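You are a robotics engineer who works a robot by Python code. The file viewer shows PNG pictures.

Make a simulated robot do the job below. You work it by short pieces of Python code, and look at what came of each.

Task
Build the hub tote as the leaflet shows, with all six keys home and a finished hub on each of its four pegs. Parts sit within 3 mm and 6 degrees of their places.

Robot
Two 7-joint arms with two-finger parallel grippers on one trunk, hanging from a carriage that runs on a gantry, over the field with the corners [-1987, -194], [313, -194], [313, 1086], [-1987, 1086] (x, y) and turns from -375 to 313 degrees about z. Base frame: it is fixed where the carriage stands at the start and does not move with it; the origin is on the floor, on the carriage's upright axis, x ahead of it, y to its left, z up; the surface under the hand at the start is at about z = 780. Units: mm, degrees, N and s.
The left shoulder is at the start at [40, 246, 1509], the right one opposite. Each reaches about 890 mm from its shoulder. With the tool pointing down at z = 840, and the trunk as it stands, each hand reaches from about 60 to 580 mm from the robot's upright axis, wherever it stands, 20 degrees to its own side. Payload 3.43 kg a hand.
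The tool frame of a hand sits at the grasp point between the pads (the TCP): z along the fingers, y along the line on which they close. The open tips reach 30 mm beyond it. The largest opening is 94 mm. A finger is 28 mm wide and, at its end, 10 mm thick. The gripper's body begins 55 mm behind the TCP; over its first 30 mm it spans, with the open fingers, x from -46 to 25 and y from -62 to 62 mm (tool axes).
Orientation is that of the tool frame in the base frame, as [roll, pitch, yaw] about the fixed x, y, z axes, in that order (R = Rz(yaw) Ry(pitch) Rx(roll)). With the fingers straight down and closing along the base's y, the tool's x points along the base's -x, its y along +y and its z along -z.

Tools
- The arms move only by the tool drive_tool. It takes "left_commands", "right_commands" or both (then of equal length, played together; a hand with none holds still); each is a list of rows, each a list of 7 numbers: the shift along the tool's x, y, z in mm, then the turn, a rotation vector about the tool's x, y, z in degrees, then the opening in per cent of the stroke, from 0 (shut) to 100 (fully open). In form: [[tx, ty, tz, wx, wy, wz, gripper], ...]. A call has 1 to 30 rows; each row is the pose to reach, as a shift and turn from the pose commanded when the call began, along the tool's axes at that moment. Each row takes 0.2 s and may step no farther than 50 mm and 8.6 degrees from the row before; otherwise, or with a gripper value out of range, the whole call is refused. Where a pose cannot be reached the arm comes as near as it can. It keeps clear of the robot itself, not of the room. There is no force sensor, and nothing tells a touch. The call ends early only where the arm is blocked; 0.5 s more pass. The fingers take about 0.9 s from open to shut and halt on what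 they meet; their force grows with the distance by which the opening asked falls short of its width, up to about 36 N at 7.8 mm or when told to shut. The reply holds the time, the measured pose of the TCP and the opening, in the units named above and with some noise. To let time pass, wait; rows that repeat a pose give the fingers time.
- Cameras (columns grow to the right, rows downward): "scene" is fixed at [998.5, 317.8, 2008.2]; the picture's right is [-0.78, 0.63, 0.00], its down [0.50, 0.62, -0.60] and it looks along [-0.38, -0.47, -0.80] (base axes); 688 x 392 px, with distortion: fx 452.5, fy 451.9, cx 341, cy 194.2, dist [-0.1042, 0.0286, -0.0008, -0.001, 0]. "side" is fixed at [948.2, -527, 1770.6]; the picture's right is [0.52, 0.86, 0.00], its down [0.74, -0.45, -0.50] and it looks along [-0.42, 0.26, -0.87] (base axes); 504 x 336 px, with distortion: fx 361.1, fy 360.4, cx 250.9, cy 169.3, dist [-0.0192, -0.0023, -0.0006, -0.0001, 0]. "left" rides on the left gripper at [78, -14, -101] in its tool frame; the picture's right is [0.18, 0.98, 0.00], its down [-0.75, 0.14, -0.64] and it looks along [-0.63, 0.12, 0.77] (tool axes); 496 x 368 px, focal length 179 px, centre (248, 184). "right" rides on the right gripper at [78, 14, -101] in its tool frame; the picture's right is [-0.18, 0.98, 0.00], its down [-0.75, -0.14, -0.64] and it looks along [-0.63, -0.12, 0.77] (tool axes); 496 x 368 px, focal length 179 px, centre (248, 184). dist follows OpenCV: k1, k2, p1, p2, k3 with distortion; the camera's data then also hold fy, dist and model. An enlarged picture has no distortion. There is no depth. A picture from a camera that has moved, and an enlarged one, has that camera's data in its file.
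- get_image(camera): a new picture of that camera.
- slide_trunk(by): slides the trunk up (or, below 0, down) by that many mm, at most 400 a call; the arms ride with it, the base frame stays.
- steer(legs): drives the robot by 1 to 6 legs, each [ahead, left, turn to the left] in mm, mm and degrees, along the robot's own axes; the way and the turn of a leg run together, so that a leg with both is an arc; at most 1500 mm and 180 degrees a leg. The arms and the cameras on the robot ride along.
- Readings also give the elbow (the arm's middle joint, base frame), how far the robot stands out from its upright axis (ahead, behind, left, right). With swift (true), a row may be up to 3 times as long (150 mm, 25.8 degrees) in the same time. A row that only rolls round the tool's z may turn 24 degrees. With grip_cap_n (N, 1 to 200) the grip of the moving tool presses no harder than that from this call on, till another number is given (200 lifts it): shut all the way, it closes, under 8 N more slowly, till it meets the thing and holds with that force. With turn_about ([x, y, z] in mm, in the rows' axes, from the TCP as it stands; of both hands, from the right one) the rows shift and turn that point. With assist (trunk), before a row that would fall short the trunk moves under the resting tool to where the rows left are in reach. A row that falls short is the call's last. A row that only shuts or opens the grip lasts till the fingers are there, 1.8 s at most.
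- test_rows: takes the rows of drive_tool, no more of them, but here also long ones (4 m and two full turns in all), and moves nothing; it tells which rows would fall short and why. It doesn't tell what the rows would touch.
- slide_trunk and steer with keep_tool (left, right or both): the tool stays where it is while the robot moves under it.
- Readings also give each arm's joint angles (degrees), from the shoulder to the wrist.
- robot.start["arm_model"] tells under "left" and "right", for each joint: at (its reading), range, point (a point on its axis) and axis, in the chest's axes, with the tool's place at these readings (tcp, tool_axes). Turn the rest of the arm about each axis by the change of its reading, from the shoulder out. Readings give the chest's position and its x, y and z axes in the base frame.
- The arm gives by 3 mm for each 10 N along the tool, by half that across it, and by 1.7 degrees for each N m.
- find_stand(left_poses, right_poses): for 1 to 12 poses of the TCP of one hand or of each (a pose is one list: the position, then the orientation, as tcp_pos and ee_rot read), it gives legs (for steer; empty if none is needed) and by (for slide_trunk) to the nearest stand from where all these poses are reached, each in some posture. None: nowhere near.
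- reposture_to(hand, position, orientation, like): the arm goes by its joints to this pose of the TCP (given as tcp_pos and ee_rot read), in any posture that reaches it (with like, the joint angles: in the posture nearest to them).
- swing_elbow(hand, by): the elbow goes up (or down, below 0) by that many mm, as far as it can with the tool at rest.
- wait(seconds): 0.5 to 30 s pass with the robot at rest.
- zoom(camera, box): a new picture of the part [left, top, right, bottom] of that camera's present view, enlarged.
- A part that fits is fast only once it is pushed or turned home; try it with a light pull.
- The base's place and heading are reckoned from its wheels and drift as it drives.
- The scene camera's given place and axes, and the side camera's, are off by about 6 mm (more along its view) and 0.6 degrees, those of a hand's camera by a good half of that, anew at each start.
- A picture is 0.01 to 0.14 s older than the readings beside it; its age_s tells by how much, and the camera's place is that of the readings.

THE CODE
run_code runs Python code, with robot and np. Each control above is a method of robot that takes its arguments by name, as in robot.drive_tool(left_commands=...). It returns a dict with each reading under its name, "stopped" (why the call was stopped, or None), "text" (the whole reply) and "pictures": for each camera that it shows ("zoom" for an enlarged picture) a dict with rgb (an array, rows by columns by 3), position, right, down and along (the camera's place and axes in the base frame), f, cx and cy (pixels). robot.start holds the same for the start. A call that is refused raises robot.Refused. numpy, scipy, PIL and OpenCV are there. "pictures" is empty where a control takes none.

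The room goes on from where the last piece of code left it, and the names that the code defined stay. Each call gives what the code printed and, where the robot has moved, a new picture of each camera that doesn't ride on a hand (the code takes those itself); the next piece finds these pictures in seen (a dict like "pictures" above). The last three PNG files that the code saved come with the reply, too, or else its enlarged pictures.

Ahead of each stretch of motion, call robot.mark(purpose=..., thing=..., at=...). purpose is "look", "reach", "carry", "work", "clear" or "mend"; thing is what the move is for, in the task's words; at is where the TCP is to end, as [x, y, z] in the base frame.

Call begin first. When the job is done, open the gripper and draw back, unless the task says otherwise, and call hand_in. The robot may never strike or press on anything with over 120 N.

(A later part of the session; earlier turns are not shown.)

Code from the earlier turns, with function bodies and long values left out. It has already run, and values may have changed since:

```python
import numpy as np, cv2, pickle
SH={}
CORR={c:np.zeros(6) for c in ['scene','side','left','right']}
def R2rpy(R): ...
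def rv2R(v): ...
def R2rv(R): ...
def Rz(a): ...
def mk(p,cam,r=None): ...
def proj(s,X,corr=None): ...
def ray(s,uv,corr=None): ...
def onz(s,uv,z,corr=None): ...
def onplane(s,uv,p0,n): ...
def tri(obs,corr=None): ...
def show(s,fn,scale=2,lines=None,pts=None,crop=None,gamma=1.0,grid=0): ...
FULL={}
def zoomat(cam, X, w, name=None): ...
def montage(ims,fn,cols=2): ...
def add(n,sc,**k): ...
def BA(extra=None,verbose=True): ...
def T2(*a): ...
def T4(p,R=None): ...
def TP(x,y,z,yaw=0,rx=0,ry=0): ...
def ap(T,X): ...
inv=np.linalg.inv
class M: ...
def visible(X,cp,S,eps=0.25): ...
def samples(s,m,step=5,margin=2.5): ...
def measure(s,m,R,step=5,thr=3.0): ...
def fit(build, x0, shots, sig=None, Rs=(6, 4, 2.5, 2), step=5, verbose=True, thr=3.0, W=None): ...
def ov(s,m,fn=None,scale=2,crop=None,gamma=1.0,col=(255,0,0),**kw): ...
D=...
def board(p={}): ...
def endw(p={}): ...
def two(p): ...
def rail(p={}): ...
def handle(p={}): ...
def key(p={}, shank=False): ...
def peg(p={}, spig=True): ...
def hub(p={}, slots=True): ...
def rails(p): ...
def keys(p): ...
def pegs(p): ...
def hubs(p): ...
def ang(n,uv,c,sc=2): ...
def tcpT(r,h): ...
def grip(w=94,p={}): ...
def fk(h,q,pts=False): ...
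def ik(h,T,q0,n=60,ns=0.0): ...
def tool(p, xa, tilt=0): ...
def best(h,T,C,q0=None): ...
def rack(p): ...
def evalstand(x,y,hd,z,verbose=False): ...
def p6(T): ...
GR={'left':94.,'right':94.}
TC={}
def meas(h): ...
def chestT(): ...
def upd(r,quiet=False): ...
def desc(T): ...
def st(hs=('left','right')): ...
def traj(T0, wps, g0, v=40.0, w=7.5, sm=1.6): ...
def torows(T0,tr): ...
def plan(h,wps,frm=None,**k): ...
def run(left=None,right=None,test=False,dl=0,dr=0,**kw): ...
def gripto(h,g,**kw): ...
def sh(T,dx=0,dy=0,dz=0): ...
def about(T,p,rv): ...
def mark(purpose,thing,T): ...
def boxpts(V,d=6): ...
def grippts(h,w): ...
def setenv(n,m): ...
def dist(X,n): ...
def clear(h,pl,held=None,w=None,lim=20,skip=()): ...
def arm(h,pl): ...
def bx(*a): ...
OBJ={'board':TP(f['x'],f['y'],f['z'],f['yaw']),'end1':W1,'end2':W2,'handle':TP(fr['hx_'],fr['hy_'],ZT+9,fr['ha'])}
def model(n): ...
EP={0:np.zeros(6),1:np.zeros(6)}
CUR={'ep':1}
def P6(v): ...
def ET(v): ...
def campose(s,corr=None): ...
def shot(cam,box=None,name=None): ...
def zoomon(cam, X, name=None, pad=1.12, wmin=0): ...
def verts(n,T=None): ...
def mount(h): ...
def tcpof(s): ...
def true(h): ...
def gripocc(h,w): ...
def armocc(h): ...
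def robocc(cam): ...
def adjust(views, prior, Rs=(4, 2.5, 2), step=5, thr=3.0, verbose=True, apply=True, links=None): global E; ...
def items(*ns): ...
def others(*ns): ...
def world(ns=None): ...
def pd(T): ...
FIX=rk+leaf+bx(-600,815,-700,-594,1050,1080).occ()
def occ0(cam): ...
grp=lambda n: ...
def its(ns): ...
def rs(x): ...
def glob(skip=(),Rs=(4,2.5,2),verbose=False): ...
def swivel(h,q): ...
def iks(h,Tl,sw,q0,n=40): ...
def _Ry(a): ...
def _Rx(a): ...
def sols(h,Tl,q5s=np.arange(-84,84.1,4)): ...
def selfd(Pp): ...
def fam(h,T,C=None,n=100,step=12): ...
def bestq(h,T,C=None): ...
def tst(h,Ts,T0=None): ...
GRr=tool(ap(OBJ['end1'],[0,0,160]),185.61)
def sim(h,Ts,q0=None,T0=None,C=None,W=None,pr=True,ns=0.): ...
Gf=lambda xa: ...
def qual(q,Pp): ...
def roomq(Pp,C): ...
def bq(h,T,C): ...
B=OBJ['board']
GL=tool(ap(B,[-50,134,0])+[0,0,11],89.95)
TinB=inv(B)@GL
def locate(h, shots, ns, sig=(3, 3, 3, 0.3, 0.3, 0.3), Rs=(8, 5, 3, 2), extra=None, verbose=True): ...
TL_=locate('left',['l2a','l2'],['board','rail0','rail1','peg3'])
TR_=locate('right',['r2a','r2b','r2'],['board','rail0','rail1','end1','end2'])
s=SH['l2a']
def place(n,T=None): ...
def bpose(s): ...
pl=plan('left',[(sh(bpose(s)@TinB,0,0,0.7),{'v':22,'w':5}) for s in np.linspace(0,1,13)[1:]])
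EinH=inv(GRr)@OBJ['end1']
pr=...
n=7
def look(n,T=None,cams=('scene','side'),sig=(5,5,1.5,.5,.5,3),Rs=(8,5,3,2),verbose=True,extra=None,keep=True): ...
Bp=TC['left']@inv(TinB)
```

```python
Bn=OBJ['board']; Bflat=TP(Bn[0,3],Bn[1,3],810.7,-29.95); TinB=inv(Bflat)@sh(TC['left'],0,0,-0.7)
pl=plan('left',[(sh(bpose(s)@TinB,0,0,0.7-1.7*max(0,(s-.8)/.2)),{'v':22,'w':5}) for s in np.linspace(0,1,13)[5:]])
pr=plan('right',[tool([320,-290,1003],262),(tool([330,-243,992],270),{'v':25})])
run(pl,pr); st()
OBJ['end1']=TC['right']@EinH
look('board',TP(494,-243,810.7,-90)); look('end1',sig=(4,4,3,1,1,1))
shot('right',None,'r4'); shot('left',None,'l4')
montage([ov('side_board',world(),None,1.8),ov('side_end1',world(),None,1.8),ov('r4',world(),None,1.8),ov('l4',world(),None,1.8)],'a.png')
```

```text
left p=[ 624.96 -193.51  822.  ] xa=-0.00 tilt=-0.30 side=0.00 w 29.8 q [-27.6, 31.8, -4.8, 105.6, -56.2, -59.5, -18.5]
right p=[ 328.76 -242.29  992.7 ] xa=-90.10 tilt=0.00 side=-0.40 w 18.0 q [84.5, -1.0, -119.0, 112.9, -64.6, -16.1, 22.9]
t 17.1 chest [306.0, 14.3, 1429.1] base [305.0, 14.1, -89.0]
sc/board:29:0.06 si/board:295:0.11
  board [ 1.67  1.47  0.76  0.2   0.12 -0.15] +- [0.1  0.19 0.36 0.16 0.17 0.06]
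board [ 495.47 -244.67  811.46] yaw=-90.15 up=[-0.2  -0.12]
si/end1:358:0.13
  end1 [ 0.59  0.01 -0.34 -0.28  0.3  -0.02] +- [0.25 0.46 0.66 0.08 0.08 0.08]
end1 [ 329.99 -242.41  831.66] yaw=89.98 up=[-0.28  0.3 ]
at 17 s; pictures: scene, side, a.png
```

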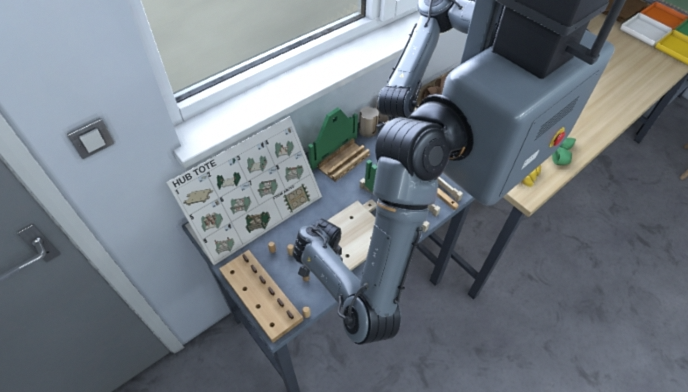

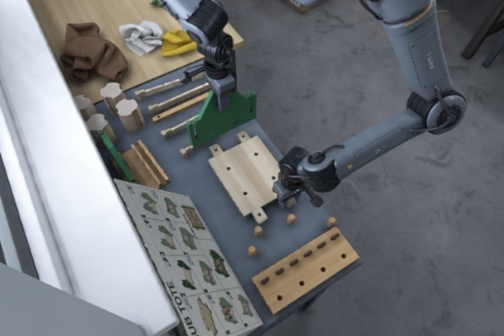

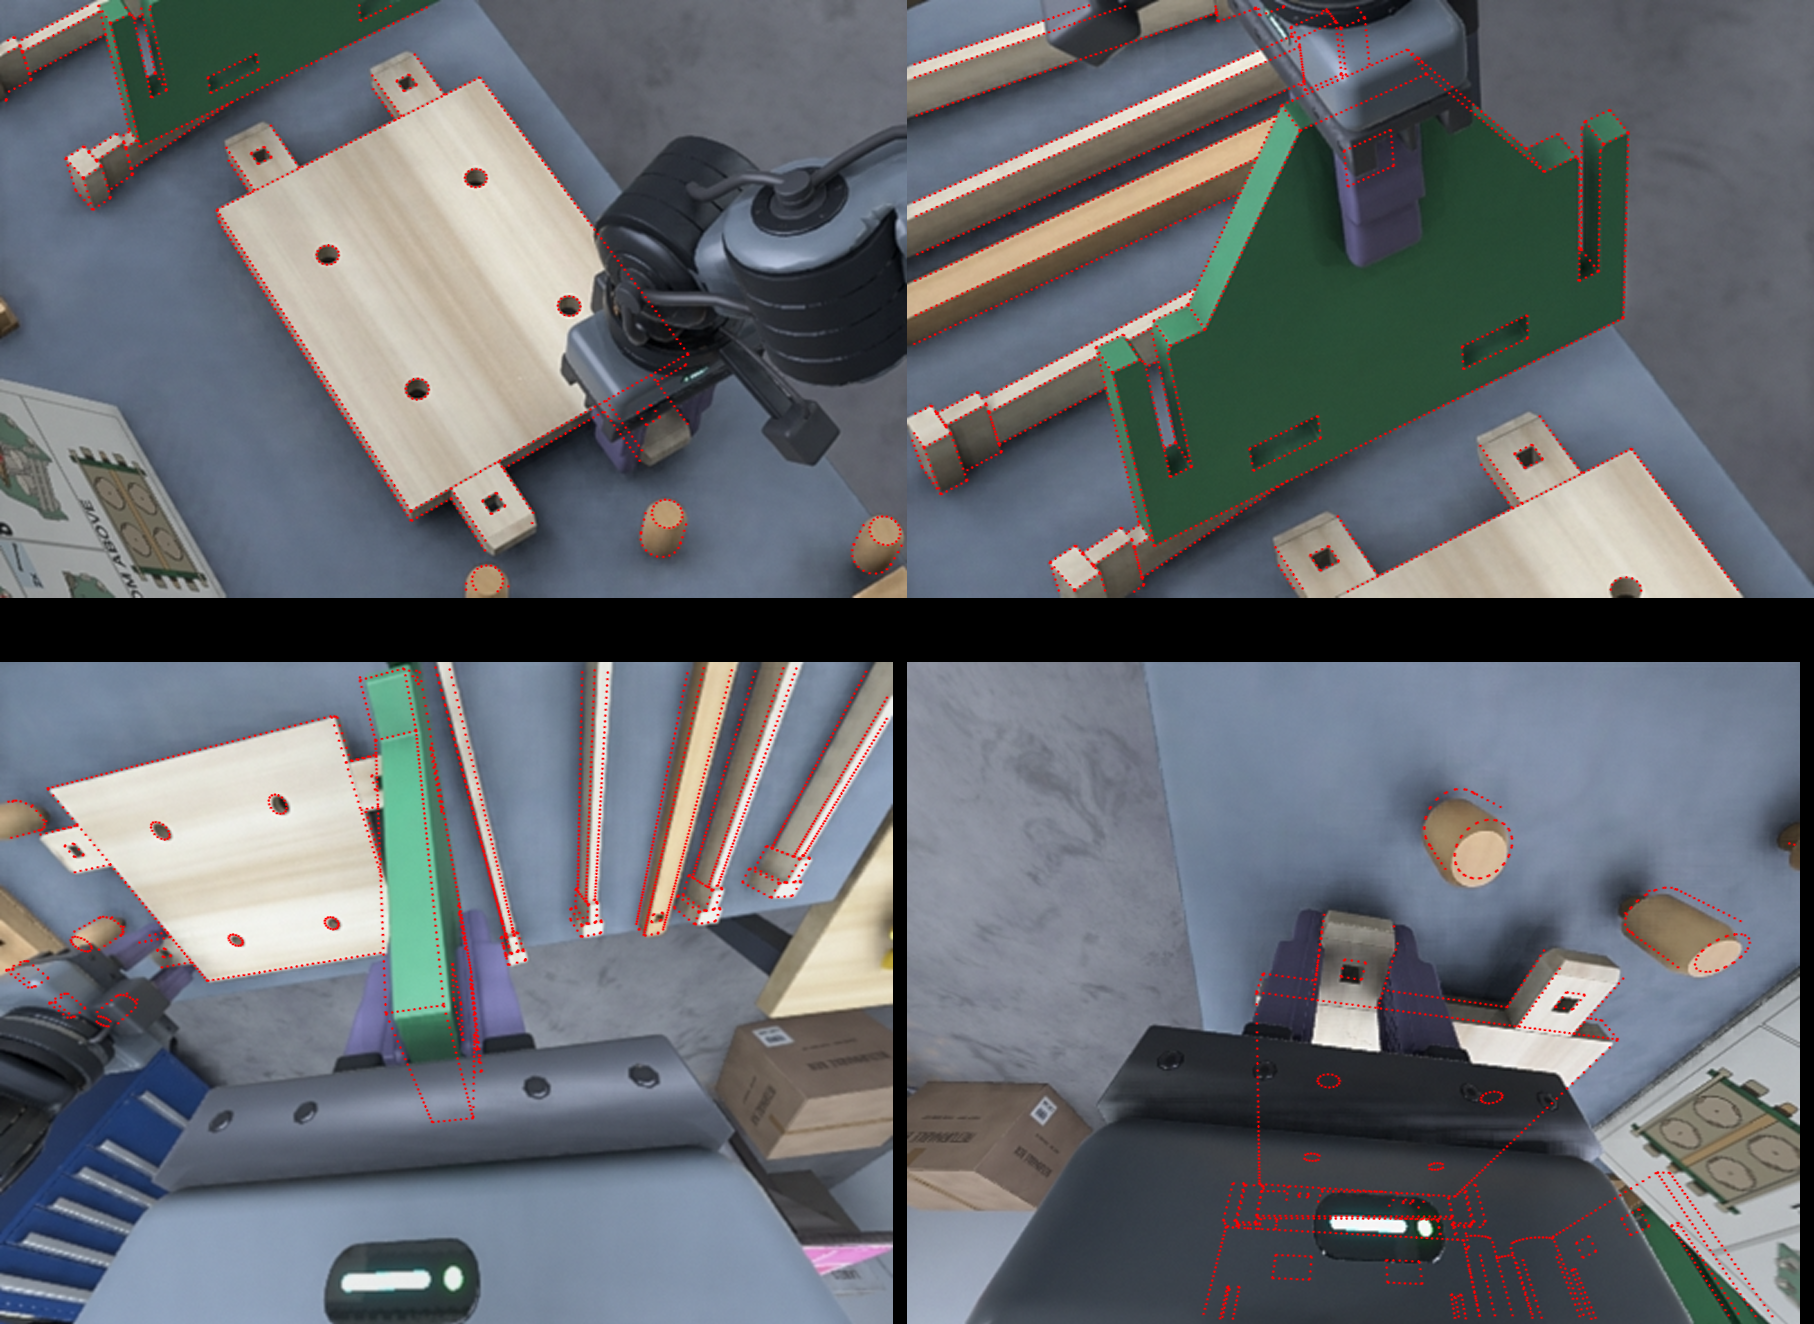

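```python
lib9=r'''
def seenpose(h,s):
    p,R=campose(s); return T4(p,R)@inv(P6(CORR[h]))@inv(mount(h))
def survey(free,refs,focus,Rs=(7,4,2.5,2),nsig=(2,2,2,.15,.15,.15),extra=None,verbose=True,mods=None,seed=None,links=None,poses=None,keep=True,thr=3.0):
    # free: name->sigma6 ; focus: camera -> list of point sets (None = whole picture)
    vs=[]; pr={n:np.array(s,float) for n,s in free.items()}; ns=[n for n in list(free)+list(refs) if n in OBJ]; hs={}
    it=items(*ns)
    for n,m in (mods or {}).items(): it[n]=(m,OBJ[n])
    for n,T in (poses or {}).items(): it[n]=(it[n][0],T)
    for c,Xs in focus.items():
        nz=np.zeros(6)
        if c in('left','right'):
            true(c); pr['n'+c[0]]=np.array(nsig)
            if seed and c in seed:
                s=FULL[c]; d=inv(ET(EP[CUR['ep']])@T4(s['pos'],s['R'])@P6(CORR[c]))@seed[c]@mount(c)@P6(CORR[c]); nz=np.r_[d[:3,3],R2rv(d[:3,:3])]
        occ=FIX+robocc(c)+others(*ns)
        if extra is not None: occ=occ+extra
        for k,X in enumerate(Xs):
            s=shot(c,None,f'{c}{k}_') if X is None else zoomon(c,X,f'{c}{k}_',pad=1.15)
            if c in('left','right'):
                p,R=s['pos'],s['R']; T=T4(p,R)@P6(CORR[c])@P6(nz)@inv(P6(CORR[c])); s['pos'],s['R']=T[:3,3],T[:3,:3]
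                s['nid']='n'+c[0]; hs[c]=s
            vs.append((s,it,occ))
    o=adjust(vs,pr,Rs=Rs,verbose=verbose,links=links,thr=thr)
    for n in ns:
        if n in free or n in (poses or {}):
            if keep: place(n,o[n])
            print(n,pd(o[n]))
    for c,s in hs.items(): o[c]=seenpose(c,s); print(c,'seen',desc(o[c]),'minus commanded',o[c][:3,3]-TC[c][:3,3],R2rv(o[c][:3,:3]@TC[c][:3,:3].T))
    o['views']=[v[0] for v in vs]
    return o
def ovs(o,fn='a.png',m=None,n=4,sc=1.8,gamma=.8,idx=None):
    m=world() if m is None else m; vs=o['views'][:n] if idx is None else [o['views'][i] for i in idx]
    montage([ov(s,m,None,sc*(500/s['rgb'].shape[1]),gamma=gamma) for s in vs],fn)
'''
open('lib9.py','w').write(lib9); exec(lib9)
Bv=verts('board'); Ev=verts('end1')
o=survey({'board':(3,3,1,.3,.3,1),'end1':(3,3,3,1,1,1)},['rail0','rail1','peg1','peg2','peg0'],{'side':[Ev,Bv],'right':[Bv,Ev,None],'left':[None],'scene':[Bv]})
ovs(o)
```

```text
si/board:105:0.14 si/end1:378:0.16 si/rail0:52:0.35 si/rail1:97:0.10 si/board:301:0.13 si/end1:96:0.10 si/rail0:56:0.27 si/rail1:26:0.31 si/peg1:11:0.19 si/peg2:33:0.16 ri/board:347:0.16 ri/end1:249:0.42 ri/rail0:30:0.23 ri/peg1:20:0.39 ri/peg2:32:0.21 ri/board:239:0.20 ri/end1:194:0.26 ri/rail0:139:0.14 ri/rail1:143:0.12 ri/peg2:23:0.12 ri/board:205:0.26 ri/end1:157:0.21 ri/rail0:111:0.14 ri/rail1:118:0.18 ri/peg1:16:0.21 ri/peg2:22:0.13 le/board:79:0.23 le/peg1:45:0.13 le/peg2:36:0.06 le/peg0:5:0.57 sc/board:29:0.09 sc/peg0:38:0.17
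  board [ 0.06 -0.04 -0.1   0.09  0.04  0.02] +- [0.06 0.08 0.11 0.05 0.08 0.03]
  end1 [-0.17 -0.32  0.39  0.   -0.01  0.05] +- [0.1  0.11 0.18 0.04 0.06 0.04]
  nr [-2.16 -1.37  0.08 -0.06  0.03 -0.01] +- [0.23 0.18 0.16 0.04 0.03 0.03]
  nl [ 0.34 -1.88 -2.26 -0.01 -0.02  0.01] +- [0.25 0.33 0.33 0.12 0.1  0.09]
board [ 495.43 -244.73  811.36] yaw=-90.14 up=[-0.3  -0.16]
end1 [ 330.31 -242.58  832.05] yaw=90.03 up=[-0.28  0.29]
right seen p=[ 329.59 -243.03  990.19] xa=-90.09 tilt=0.04 side=-0.33 minus commanded [-0.41 -0.03 -1.81] [ 0.04 -0.33 -0.09]
left seen p=[ 627.72 -194.64  822.21] xa=-0.14 tilt=-0.28 side=0.15 minus commanded [ 1.1  -1.84  1.53] [-0.16 -0.28  0.25]
at 17 s; pictures: a.png
```

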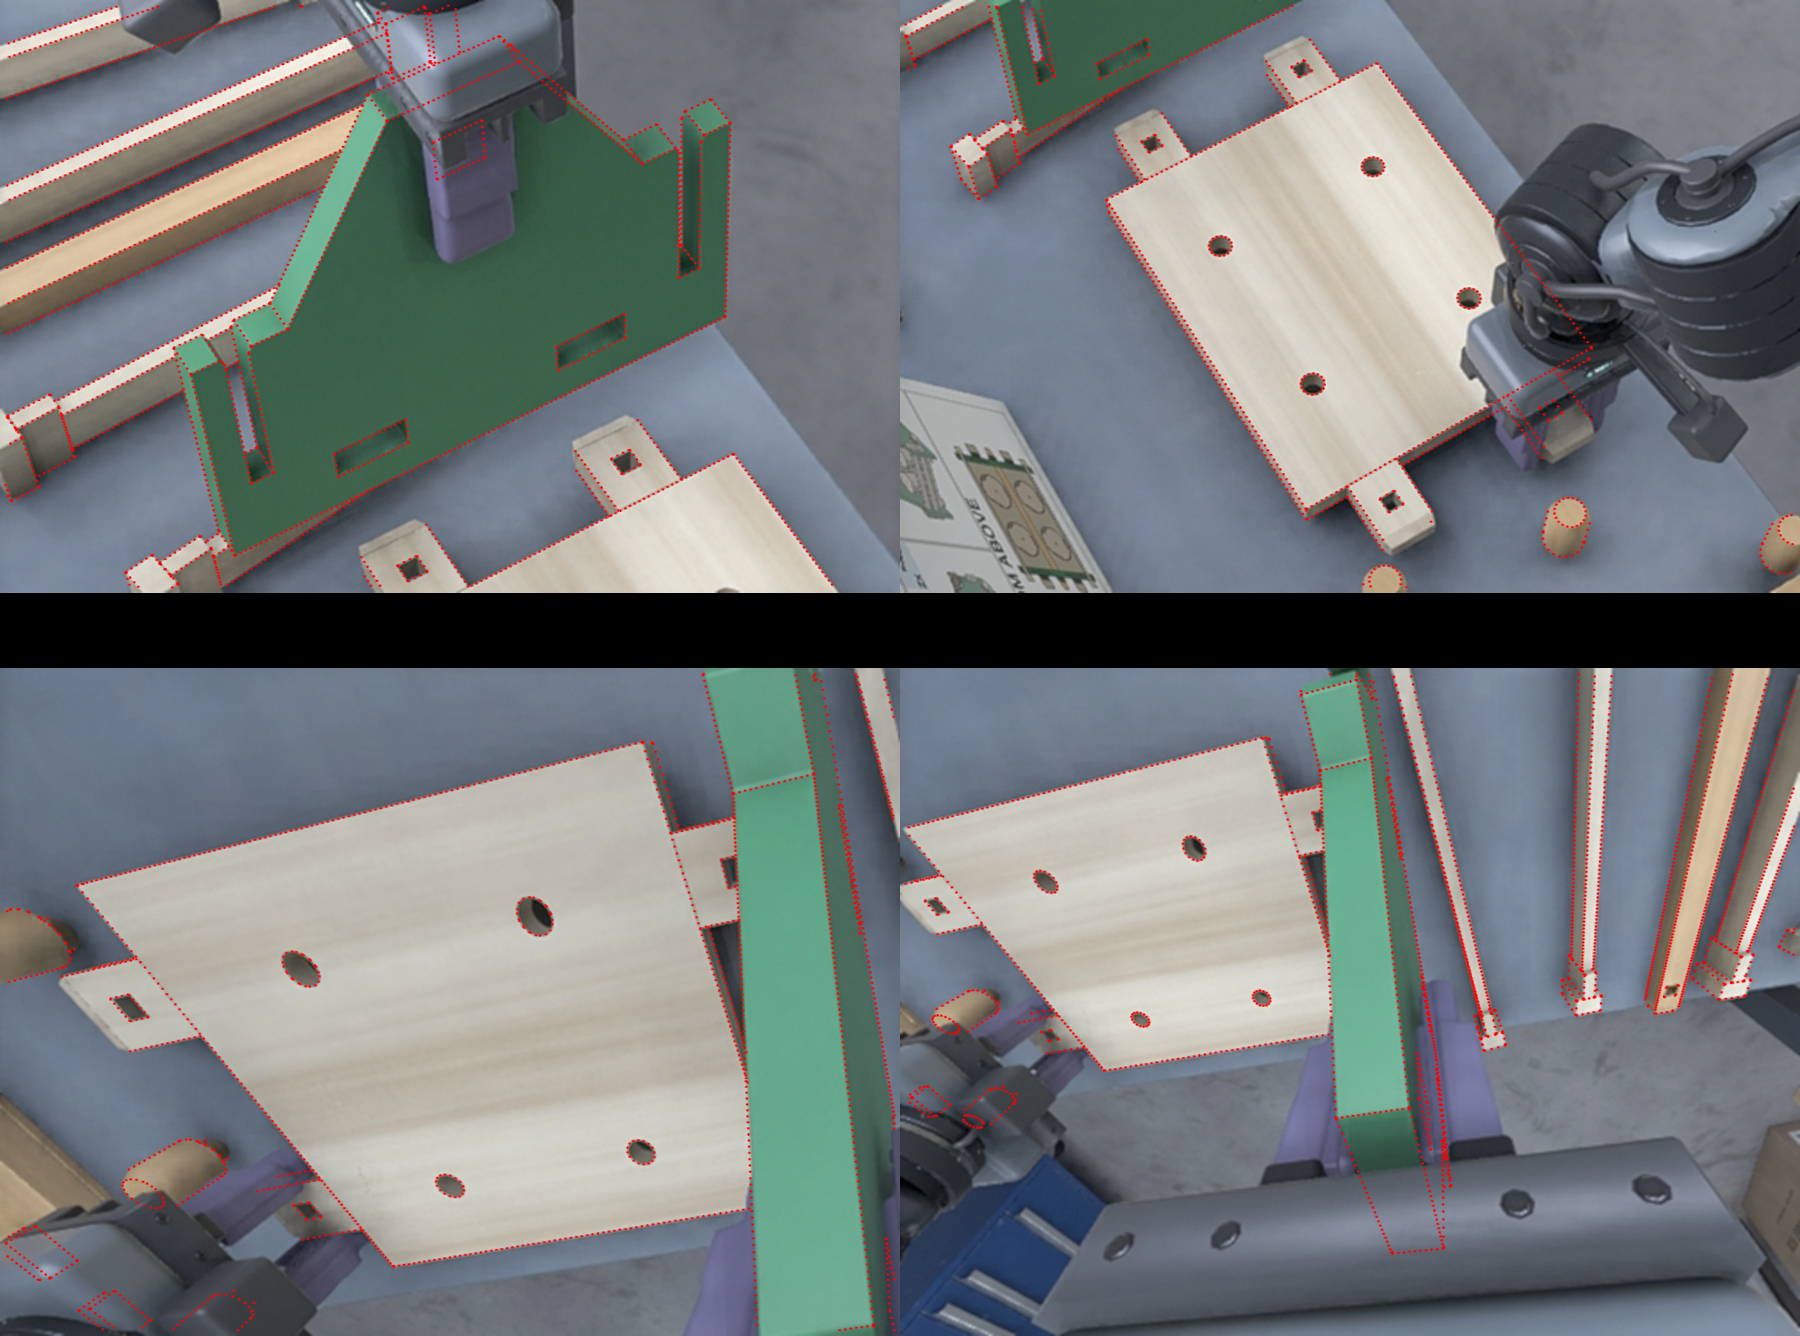

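```python
def mv(h,Tobj_now,Tobj_goal): return Tobj_goal@inv(Tobj_now)@TC[h]
def flat(T,z): return TP(T[0,3],T[1,3],z,np.degrees(np.arctan2(T[1,0],T[0,0])))
Bf=flat(OBJ['board'],810.7)
Wg=Bf@TP(0,-162,-32.8,180)
print(pd(Wg))
Tg=mv('right',OBJ['end1'],Wg)
pr=plan('right',[(sh(Tg,-1,0,30),{'v':20}),(Tg,{'v':12})]); pl=plan('left',[(sh(TC['left'],0,0,-1.4),{'n':2})])
mark('carry','first end onto the tenons',Tg)
run(pl,pr); OBJ['end1']=Wg; OBJ['board']=Bf
Bv=verts('board'); Ev=verts('end1')
o=survey({'board':(3,3,1,.3,.3,1),'end1':(3,3,3,1,1,1)},['rail0','rail1','peg1','peg2','peg0'],{'side':[Ev,ap(Bf,[[-70,-175,0],[70,-175,0],[70,-110,-30],[-70,-110,-30]]),Bv],'right':[Bv,Ev],'left':[None],'scene':[Bv]},verbose=False)
print('end in board',pd(inv(OBJ['board'])@OBJ['end1'])); ov(o['views'][1],world(),'a.png',2.5,gamma=.7)
```

```text
[ 333.43 -244.33  777.9 ] yaw=89.86 up=[0. 0.]
board [ 496.27 -244.55  810.93] yaw=-90.41 up=[-0.02 -0.2 ]
end1 [ 333.75 -243.68  777.26] yaw=89.89 up=[ 0.08 -0.02]
right seen p=[ 334.06 -244.98  935.51] xa=-90.23 tilt=0.45 side=0.07 minus commanded [ 0.16  0.58 -2.34] [ 0.16 -0.21 -0.06]
left seen p=[ 628.6  -195.21  821.03] xa=-0.28 tilt=-0.43 side=0.16 minus commanded [ 1.97 -2.41  1.76] [-0.16 -0.43  0.1 ]
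end in board [   0.41 -162.53  -33.6 ] yaw=-179.70 up=[-0.18  0.1 ]
at 19 s; pictures: scene, side, a.png
```

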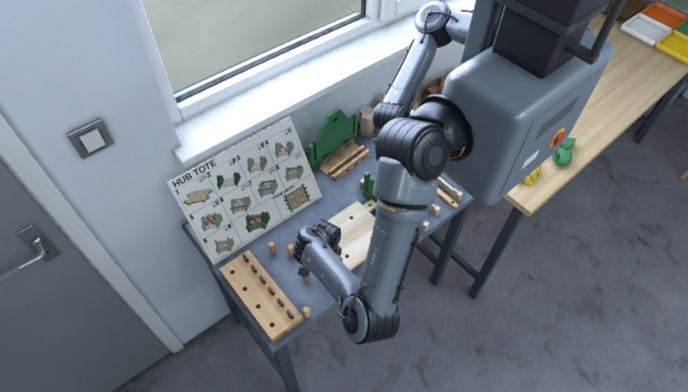

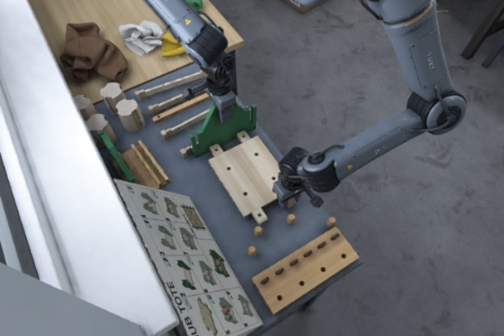

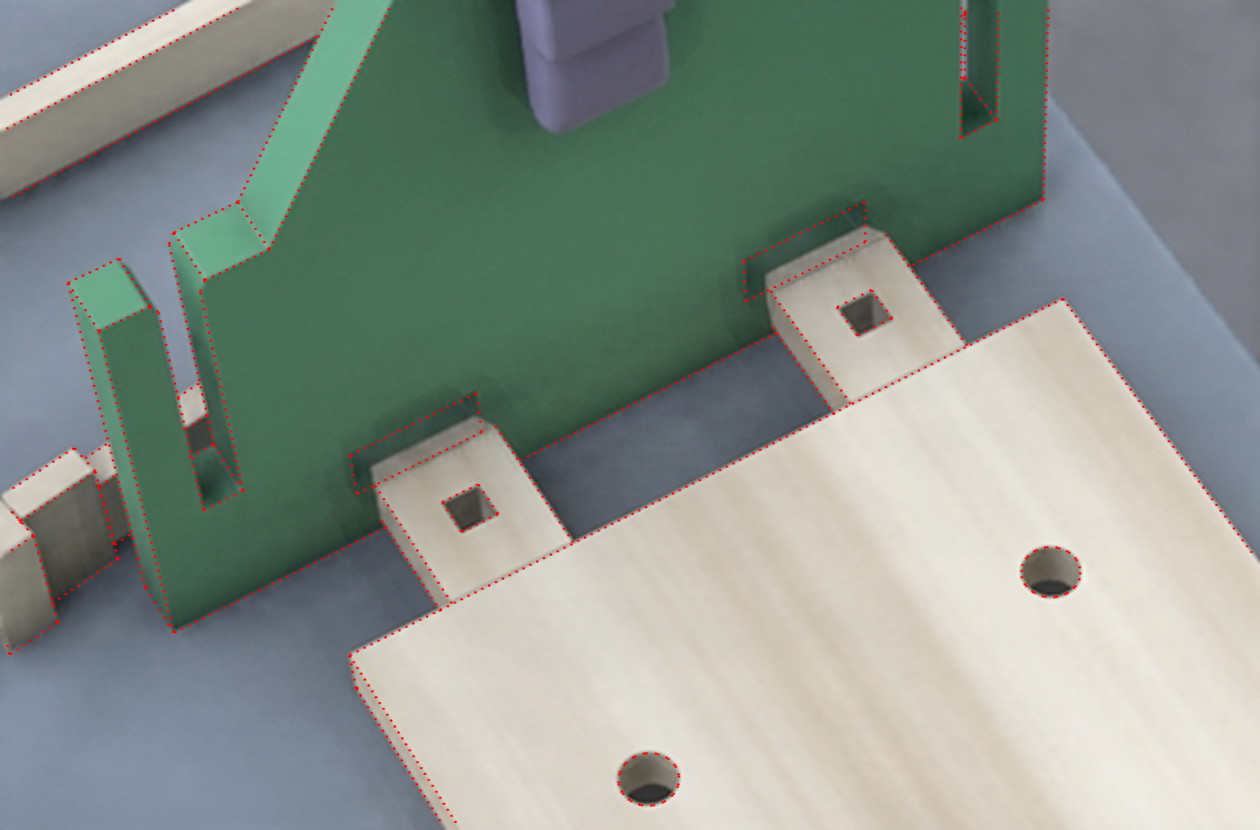

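```python
Bf=OBJ['board']
W=lambda y:flat(Bf@TP(0,y,0,180),777.9)
T1=mv('right',OBJ['end1'],W(-159)); T2_=mv('right',OBJ['end1'],W(-145)); T3=mv('right',OBJ['end1'],W(-116.3))
mark('work','push the first end home on its tenons',T3)
run(right=plan('right',[(T1,{'n':1}),(T2_,{'v':6}),(T3,{'v':8})])); OBJ['end1']=W(-117); st()
Bv=verts('board'); Ev=verts('end1')
o=survey({'board':(3,3,1,.3,.3,1),'end1':(3,3,3,1,1,1)},['rail0','rail1','peg1','peg2','peg0'],{'side':[Ev,ap(Bf,[[-70,-155,0],[70,-155,0],[70,-90,-30],[-70,-90,-30]]),Bv],'right':[Bv,Ev],'left':[None],'scene':[Bv]},verbose=False)
print('end in board',pd(inv(OBJ['board'])@OBJ['end1'])); ovs(o,idx=[0,1,3,4])
```

```text
left p=[ 625.26 -193.91  819.6 ] xa=-0.31 tilt=-0.40 side=0.10 w 29.8 q [-27.6, 32.0, -5.0, 105.3, -55.6, -59.4, -18.9]
right p=[ 379.36 -244.19  939.7 ] xa=-90.20 tilt=0.40 side=0.50 w 17.9 q [76.9, -9.5, -121.3, 96.8, -62.8, -15.8, 17.4]
t 20.7 chest [306.3, 14.4, 1429.1] base [305.0, 14.1, -89.0]
board [ 496.82 -244.36  811.42] yaw=-90.36 up=[ 0.3  -0.21]
end1 [ 378.67 -244.02  778.27] yaw=90.03 up=[ 0.42 -0.  ]
right seen p=[ 379.92 -245.31  936.54] xa=-90.22 tilt=0.38 side=0.34 minus commanded [ 0.04  0.23 -1.94] [0.11 0.14 0.25]
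left seen p=[ 629.13 -194.85  820.83] xa=-0.19 tilt=-0.44 side=0.13 minus commanded [ 2.51 -2.04  1.55] [-0.13 -0.44  0.19]
end in board [   0.52 -117.97  -33.77] yaw=-179.61 up=[-0.21  0.11]
at 21 s; pictures: scene, side, a.png
```

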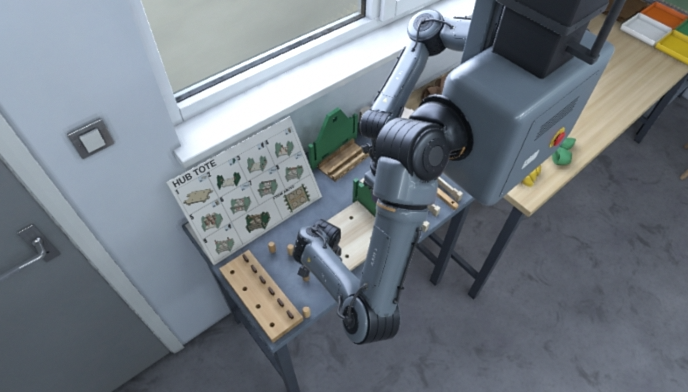

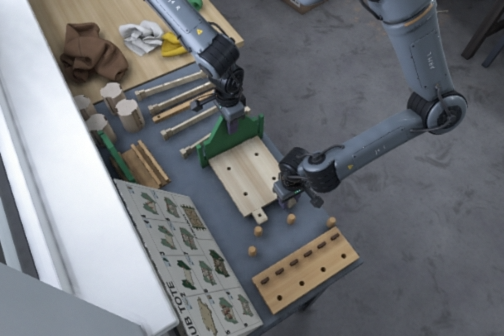

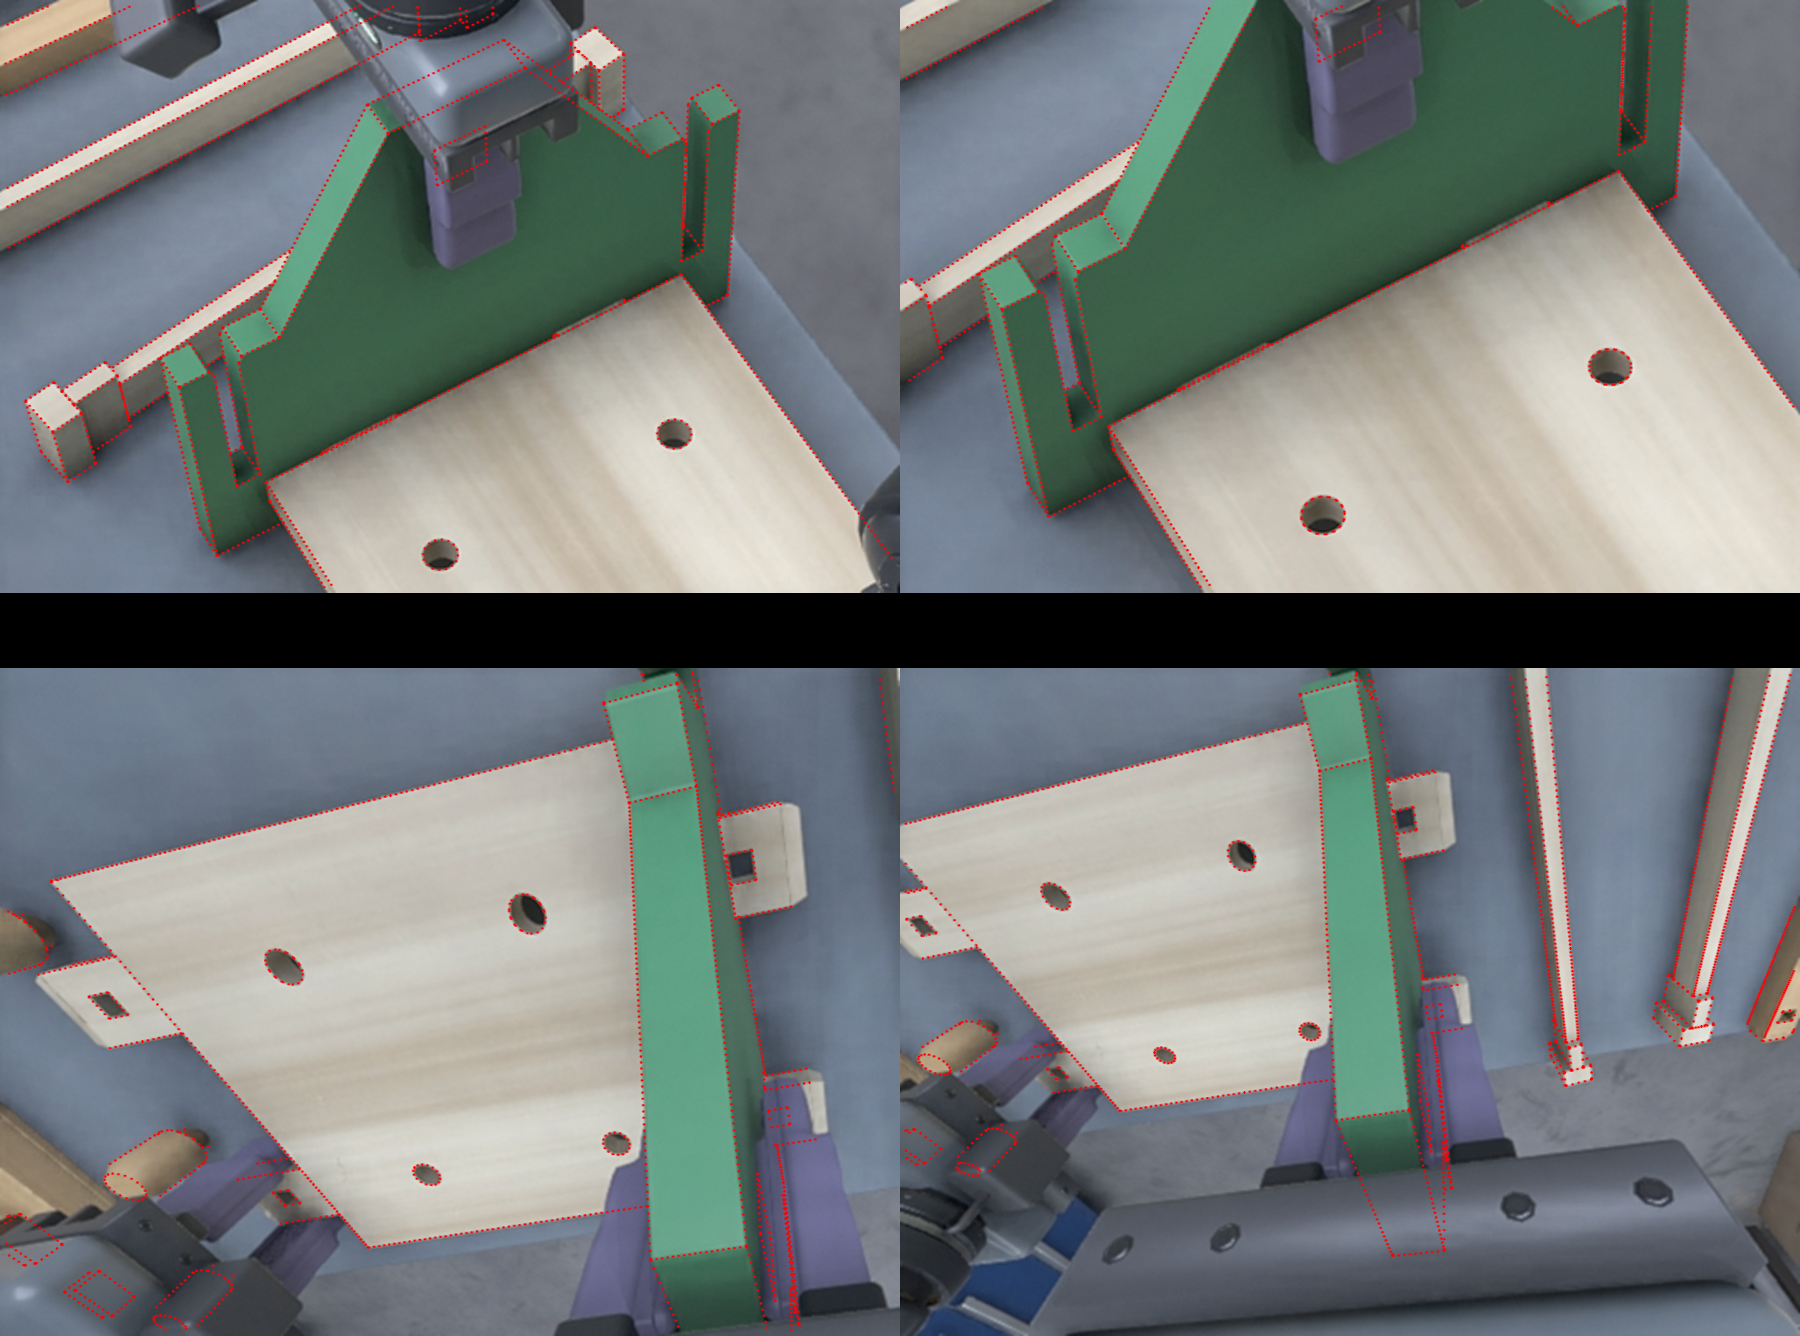

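```python
R1=about(sh(TC['right'],2.0,0,-0.3),[379,-244,800],[0,-0.2,-0.3]); L1=sh(TC['left'],0,0,0.8)
pr=plan('right',[(R1,{'n':2}),(sh(R1,-20.8,0,0),{'n':4})],sm=1); pl=plan('left',[(L1,{'n':2}),(sh(L1,-20.8,0,0),{'n':4})],sm=1)
mark('work','push the first end home and make room for the second',pr[1][-1][0])
run(pl,pr); OBJ['end1']=sh(OBJ['end1'],-19.5); OBJ['board']=sh(OBJ['board'],-20.8); st()
Bv=verts('board'); Ev=verts('end1')
o=survey({'board':(3,3,1,.3,.3,1),'end1':(3,3,3,1,1,1)},['rail0','rail1','peg1','peg2','peg0'],{'side':[Ev,Bv],'right':[Bv,Ev],'left':[None],'scene':[Bv]},verbose=False)
print('end in board',pd(inv(OBJ['board'])@OBJ['end1'])); ovs(o)
```

```text
left p=[ 606.56 -194.11  820.1 ] xa=-0.41 tilt=-0.60 side=0.20 w 29.8 q [-26.8, 30.6, -7.3, 106.2, -54.7, -62.0, -18.4]
right p=[ 359.86 -244.49  938.6 ] xa=-90.70 tilt=0.20 side=0.20 w 17.9 q [78.1, -6.9, -122.5, 100.5, -61.6, -16.8, 18.3]
t 22.6 chest [306.3, 14.0, 1428.5] base [305.0, 14.1, -89.0]
board [ 476.57 -244.79  811.33] yaw=-90.52 up=[ 0.26 -0.15]
end1 [ 359.03 -244.32  777.83] yaw=89.54 up=[0.44 0.17]
right seen p=[ 360.29 -245.2   936.25] xa=-90.71 tilt=0.25 side=0.37 minus commanded [-0.29  0.36 -1.94] [-0.02  0.38  0.06]
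left seen p=[ 608.97 -195.75  820.81] xa=-0.40 tilt=-0.60 side=0.19 minus commanded [ 3.14 -2.94  0.73] [-0.19 -0.6  -0.01]
end in board [   0.67 -117.39  -34.02] yaw=-179.95 up=[-0.33  0.19]
at 23 s; pictures: scene, side, a.png
```

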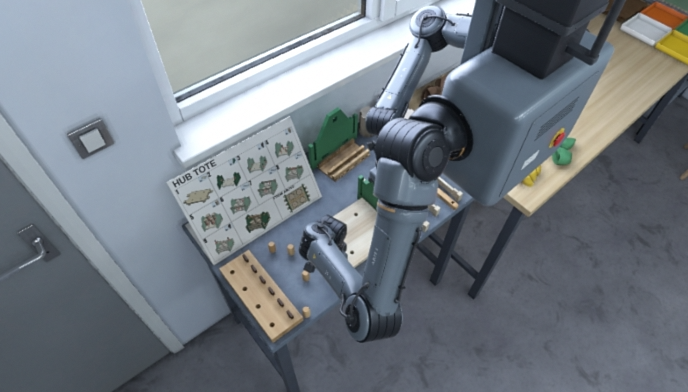

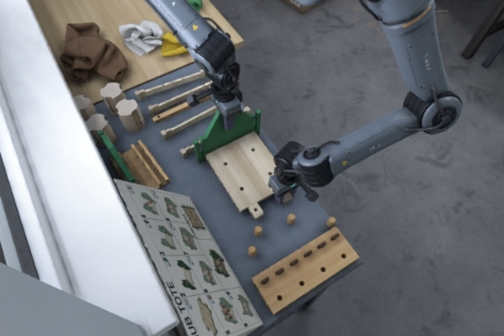

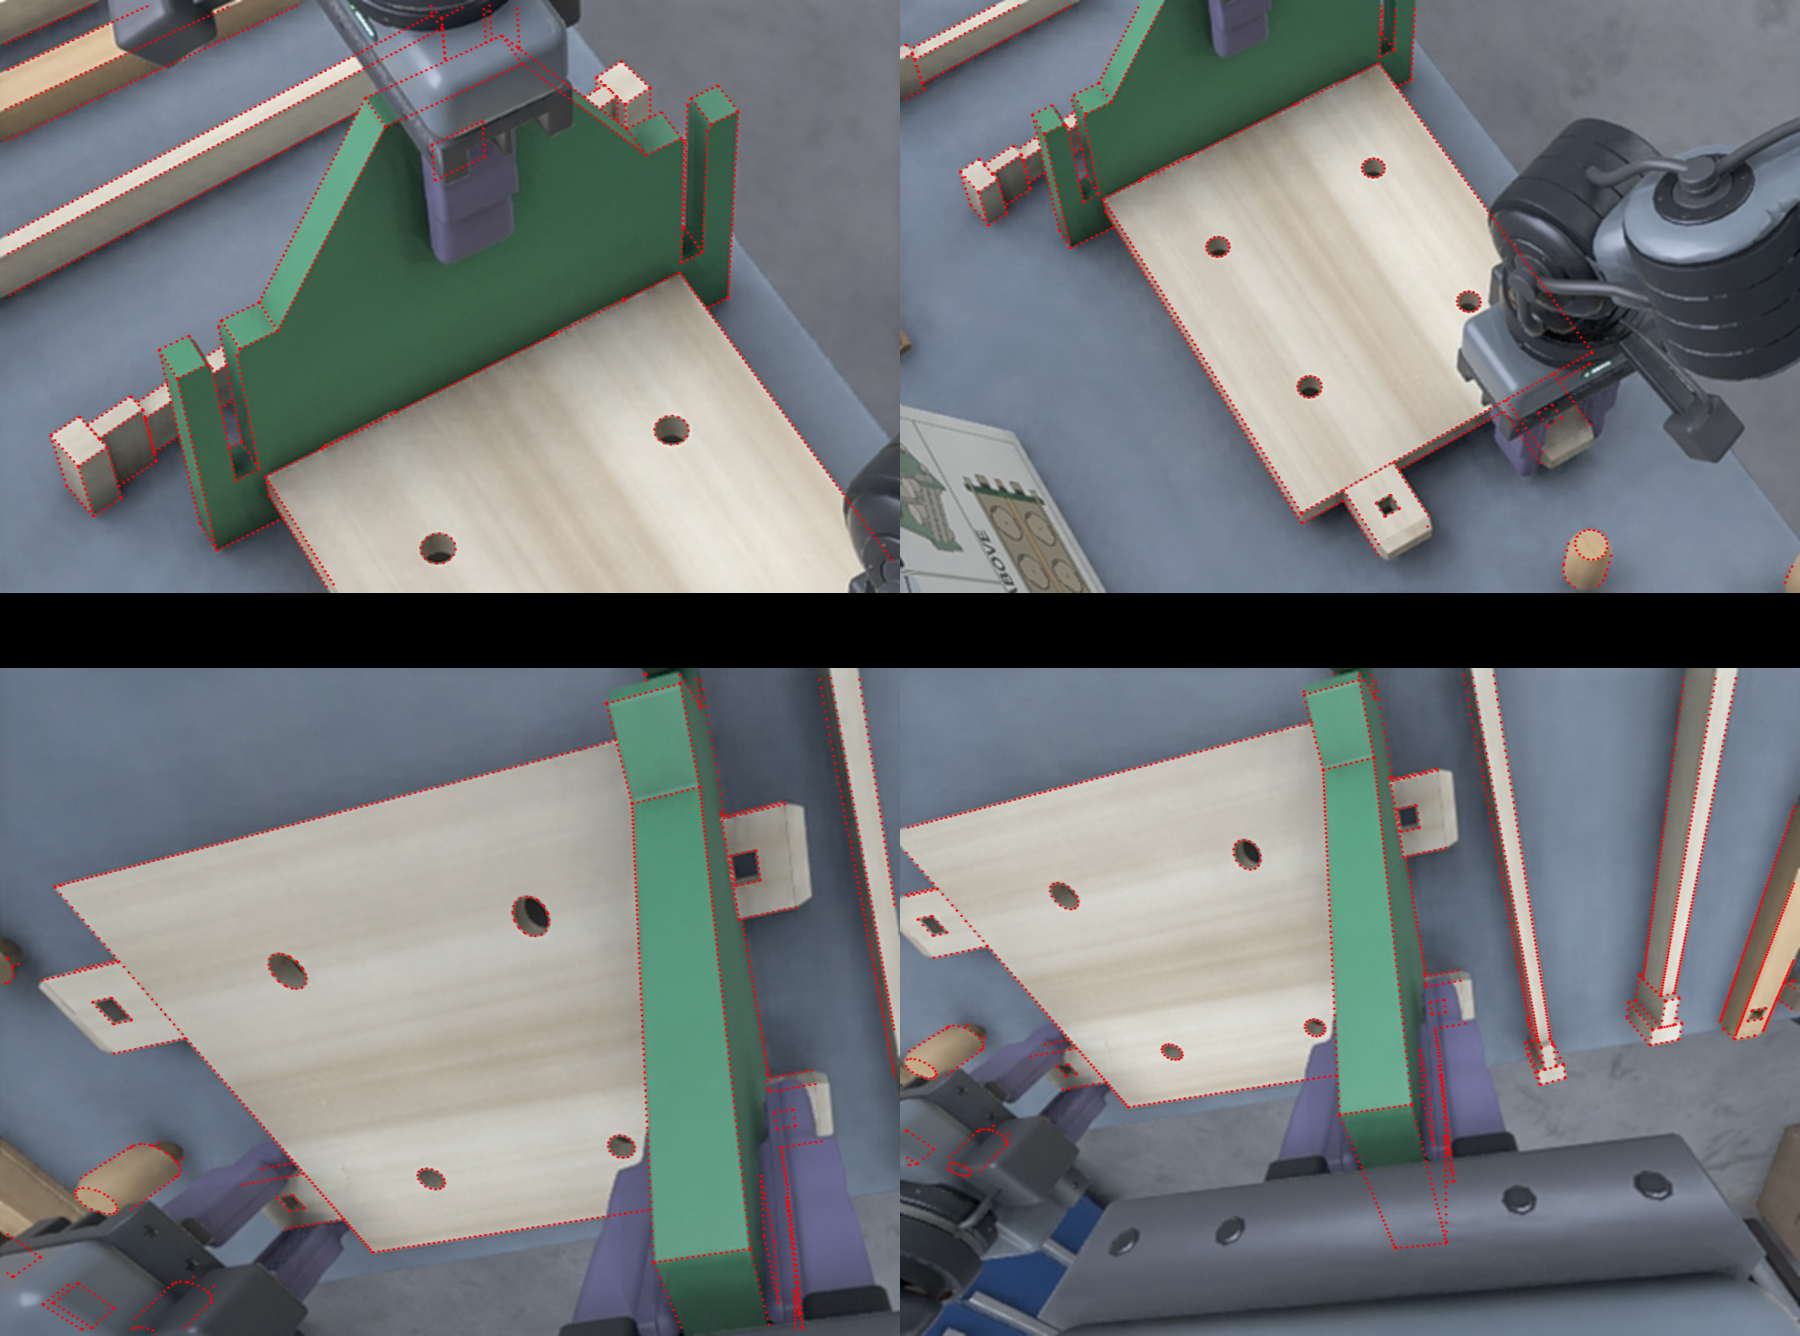

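```python
TC['right']=o['right']; TC['left']=sh(TC['left'],2,-1.5,1)
W2=OBJ['end2']; xw=W2[:3,0]
def lean(T,phi,piv): return about(T,ap(W2,piv),-phi*xw)
def along(T,d): return T@T4([0,0,d])
G0=tool(ap(W2,[12,0,151]),185.56); Gl=lean(G0,6.5,[0,0,9]); Ga=lean(Gl,9.5,[0,-11,200]); Gp=along(Ga,-92)
E2inH=inv(G0)@W2
Tr=TC['right']; Tl=TC['left']
pr=plan('right',[(Tr,{'g':44,'n':3}),(sh(Tr,0,0,92),{'v':32}),(lean(tool([335,-400,1045],225),8,[0,150,250]),{'g':70}),(along(Gp,-12),{'v':32}),(Gp,{'v':15})])
pl=plan('left',[(Tl,{'g':48,'n':3}),(sh(Tl,0,0,45),{'v':22}),(sh(Tl,35,15,110),{'v':30})])
clear('right',pr,lim=25); clear('left',pl,lim=25); run(pl,pr,test=True)
p2=plan('right',[(along(Ga,-20),{'v':18}),(Gl,{'v':10,'w':3})],frm=Gp); clear('right',p2,w=70,lim=30)
def lifted(dz,phi): return sh(lean(G0,phi,[0,0,9]),0,0,dz)
wp3=[(lifted(6,7.5),{'n':1.5}),(lifted(13,10.5),{'n':1.5}),(lifted(27,12),{'n':1.5}),(sh(lifted(52,8),0,40,0),{'v':20}),(tool([312,-425,992],183),{'v':30})]
p3=plan('right',wp3,frm=Gl,sm=1); clear('right',p3,w=18,held=endw().tf(E2inH),lim=30,skip=['end2'])
for T,g in p3[1][:6]:
    f_,b_=grippts('right',18); print(round(dist(ap(T,b_),'sill'),1),pd(inv(W2)@T@E2inH))
q,_=sim('right',[T for T,g in pr[1]][3::3]+[Gp,Ga,Gl]+[w[0] for w in wp3])
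tst('right',[T for T,g in pr[1]][3::3]+[Gp,Ga,Gl]+[w[0] for w in wp3])
```

```text
right 20 rows; near: {'finger-end1': (14.5, 5), 'body-end1': (13.2, 0), 'finger-sill': (13.6, 19), 'finger-end2': (15.5, 19), 'body-sill': (21.6, 19)}
left 10 rows; near: {'finger-table': (13.5, 2), 'finger-board': (6.7, 2)}
test 20 rows: every row is in reach
right 9 rows; near: {'finger-sill': (13.1, 0), 'finger-end2': (5.0, 5), 'body-sill': (4.1, 8), 'body-end2': (5.1, 6)}
right 11 rows; near: {'body-sill': (4.3, 0), 'held-table': (7.4, 0), 'held-rack': (-12.1, 1), 'held-hub3': (29.9, 3), 'held-rail1': (27.3, 9), 'held-rail0': (28.9, 10)}
4.7 [-0.   -1.07  1.83] yaw=-0.00 up=[-0.    6.78]
7.0 [ 0.   -1.18  5.61] yaw=0.00 up=[-0.   7.5]
12.8 [ 0.   -1.43  9.84] yaw=0.00 up=[-0.    9.08]
17.1 [-0.   -1.67 15.63] yaw=0.00 up=[-0.   10.64]
18.7 [ 0.05 -1.3  24.27] yaw=-0.00 up=[ 0.   11.52]
25.0 [ 1.18 10.45 34.72] yaw=-0.00 up=[-0.   10.72]
   [  79   -7 -122  101  -62  -16   19] minqual 16 self 94 elbow [ 134 -352 1347]
   [  87   -4 -114  110  -69  -11   27] minqual 14 self 102 elbow [ 119 -363 1397]
   [  88    2 -112  106  -69  -12   38] minqual 14 self 113 elbow [  84 -368 1406]
   [  88    6 -110   98  -69  -13   48] minqual 14 self 120 elbow [  63 -369 1407]
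   [  86    8 -109   88  -66  -15   57] minqual 14 self 125 elbow [  46 -368 1396]
   [  84    8 -108   77  -63  -16   64] minqual 17 self 125 elbow [  48 -366 1381]
   [  83    8 -108   76  -63  -16   63] minqual 21 self 124 elbow [  49 -366 1379]
   [  74    1 -114   57  -52  -14   53] minqual 22 self 108 elbow [  89 -352 1326]
   [  74   -3 -113   47  -59   -2   50] minqual 19 self 100 elbow [ 114 -350 1326]
   [  75   -1 -112   51  -59   -4   51] minqual 20 self 103 elbow [ 105 -352 1330]
   [  76    2 -112   59  -58  -10   55] minqual 23 self 110 elbow [  85 -356 1335]
   [  77    4 -111   64  -59  -12   57] minqual 25 self 114 elbow [  74 -359 1343]
   [  80    6 -108   72  -65  -11   62] minqual 19 self 119 elbow [  62 -362 1358]
   [  78    8 -105   83  -72  -10   74] minqual 12 self 122 elbow [  51 -360 1351]
every row is in reach
at 23 s; pictures: scene, side
```

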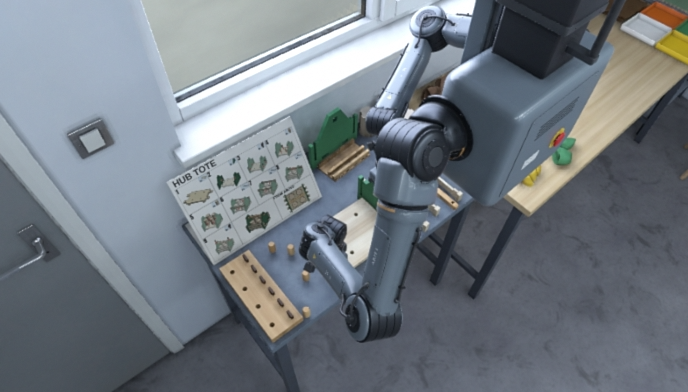

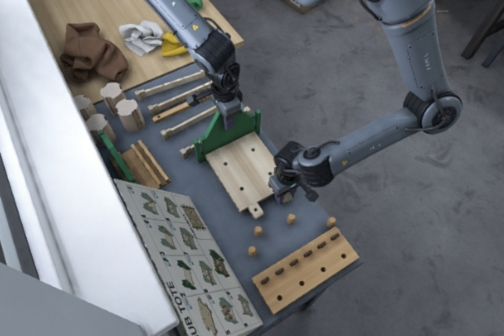

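```python
mark('clear','first end and floor board',sh(Tr,0,0,92))
upd(robot.drive_tool(left_commands=[[0,0,0,0,0,0,48/.94]],right_commands=[[0,0,0,0,0,0,44/.94]])); GR.update(left=48,right=44)
pr=plan('right',[(sh(Tr,0,0,92),{'v':32}),(lean(tool([335,-400,1045],225),8,[0,150,250]),{'g':70}),(along(Gp,-12),{'v':32}),(Gp,{'v':15})])
pl=plan('left',[(sh(Tl,0,0,45),{'v':22}),(sh(Tl,35,15,110),{'v':30})])
mark('reach','second end, in the rack under the sill',Gl)
run(pl,pr); st()
Ev=verts('end2')
o=survey({'board':(2,2,1,.3,.3,1),'end1':(2,2,1,1,1,1)},['end2','hub3','rail0','rail1','peg1','peg2','peg0'],{'right':[Ev,None],'side':[verts('end1'),verts('board')],'left':[None],'scene':[verts('board')]},verbose=False)
print('end in board',pd(inv(OBJ['board'])@OBJ['end1']))
s=zoomat('side',ap(Gp,[0,0,-20]),110,'dsill'); montage([ov(o['views'][0],world(),None,1.8),ov(o['views'][1],world(),None,1.8),show('dsill',None,1.8,gamma=.7),ov(o['views'][3],world(),None,1.8)],'a.png')
```

```text
left p=[ 638.86 -178.61  928.3 ] xa=-0.40 tilt=-0.10 side=0.20 w 48.0 q [-26.8, 49.4, -5.3, 124.5, -81.6, -50.3, 20.9]
right p=[ 302.83 -533.09 1022.6 ] xa=-174.48 tilt=0.62 side=-16.10 w 70.0 q [82.8, 8.9, -107.7, 77.4, -62.4, -17.1, 63.2]
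t 27.4 chest [306.3, 13.0, 1432.1] base [305.0, 14.1, -89.0]
board [ 477.04 -245.01  810.96] yaw=-90.46 up=[ 0.12 -0.16]
end1 [ 359.44 -244.48  776.67] yaw=89.57 up=[-0.04  0.07]
right seen p=[ 303.38 -533.24 1020.36] xa=-174.49 tilt=0.54 side=-16.06 minus commanded [-1.41  1.66  0.78] [-0.01 -0.52  0.1 ]
left seen p=[ 641.26 -179.91  929.16] xa=-0.33 tilt=-0.19 side=0.34 minus commanded [-1.57 -0.6  -1.92] [-0.34 -0.18  0.05]
end in board [   0.52 -117.54  -34.54] yaw=-179.97 up=[-0.23 -0.16]
at 27 s; pictures: scene, side, a.png
```

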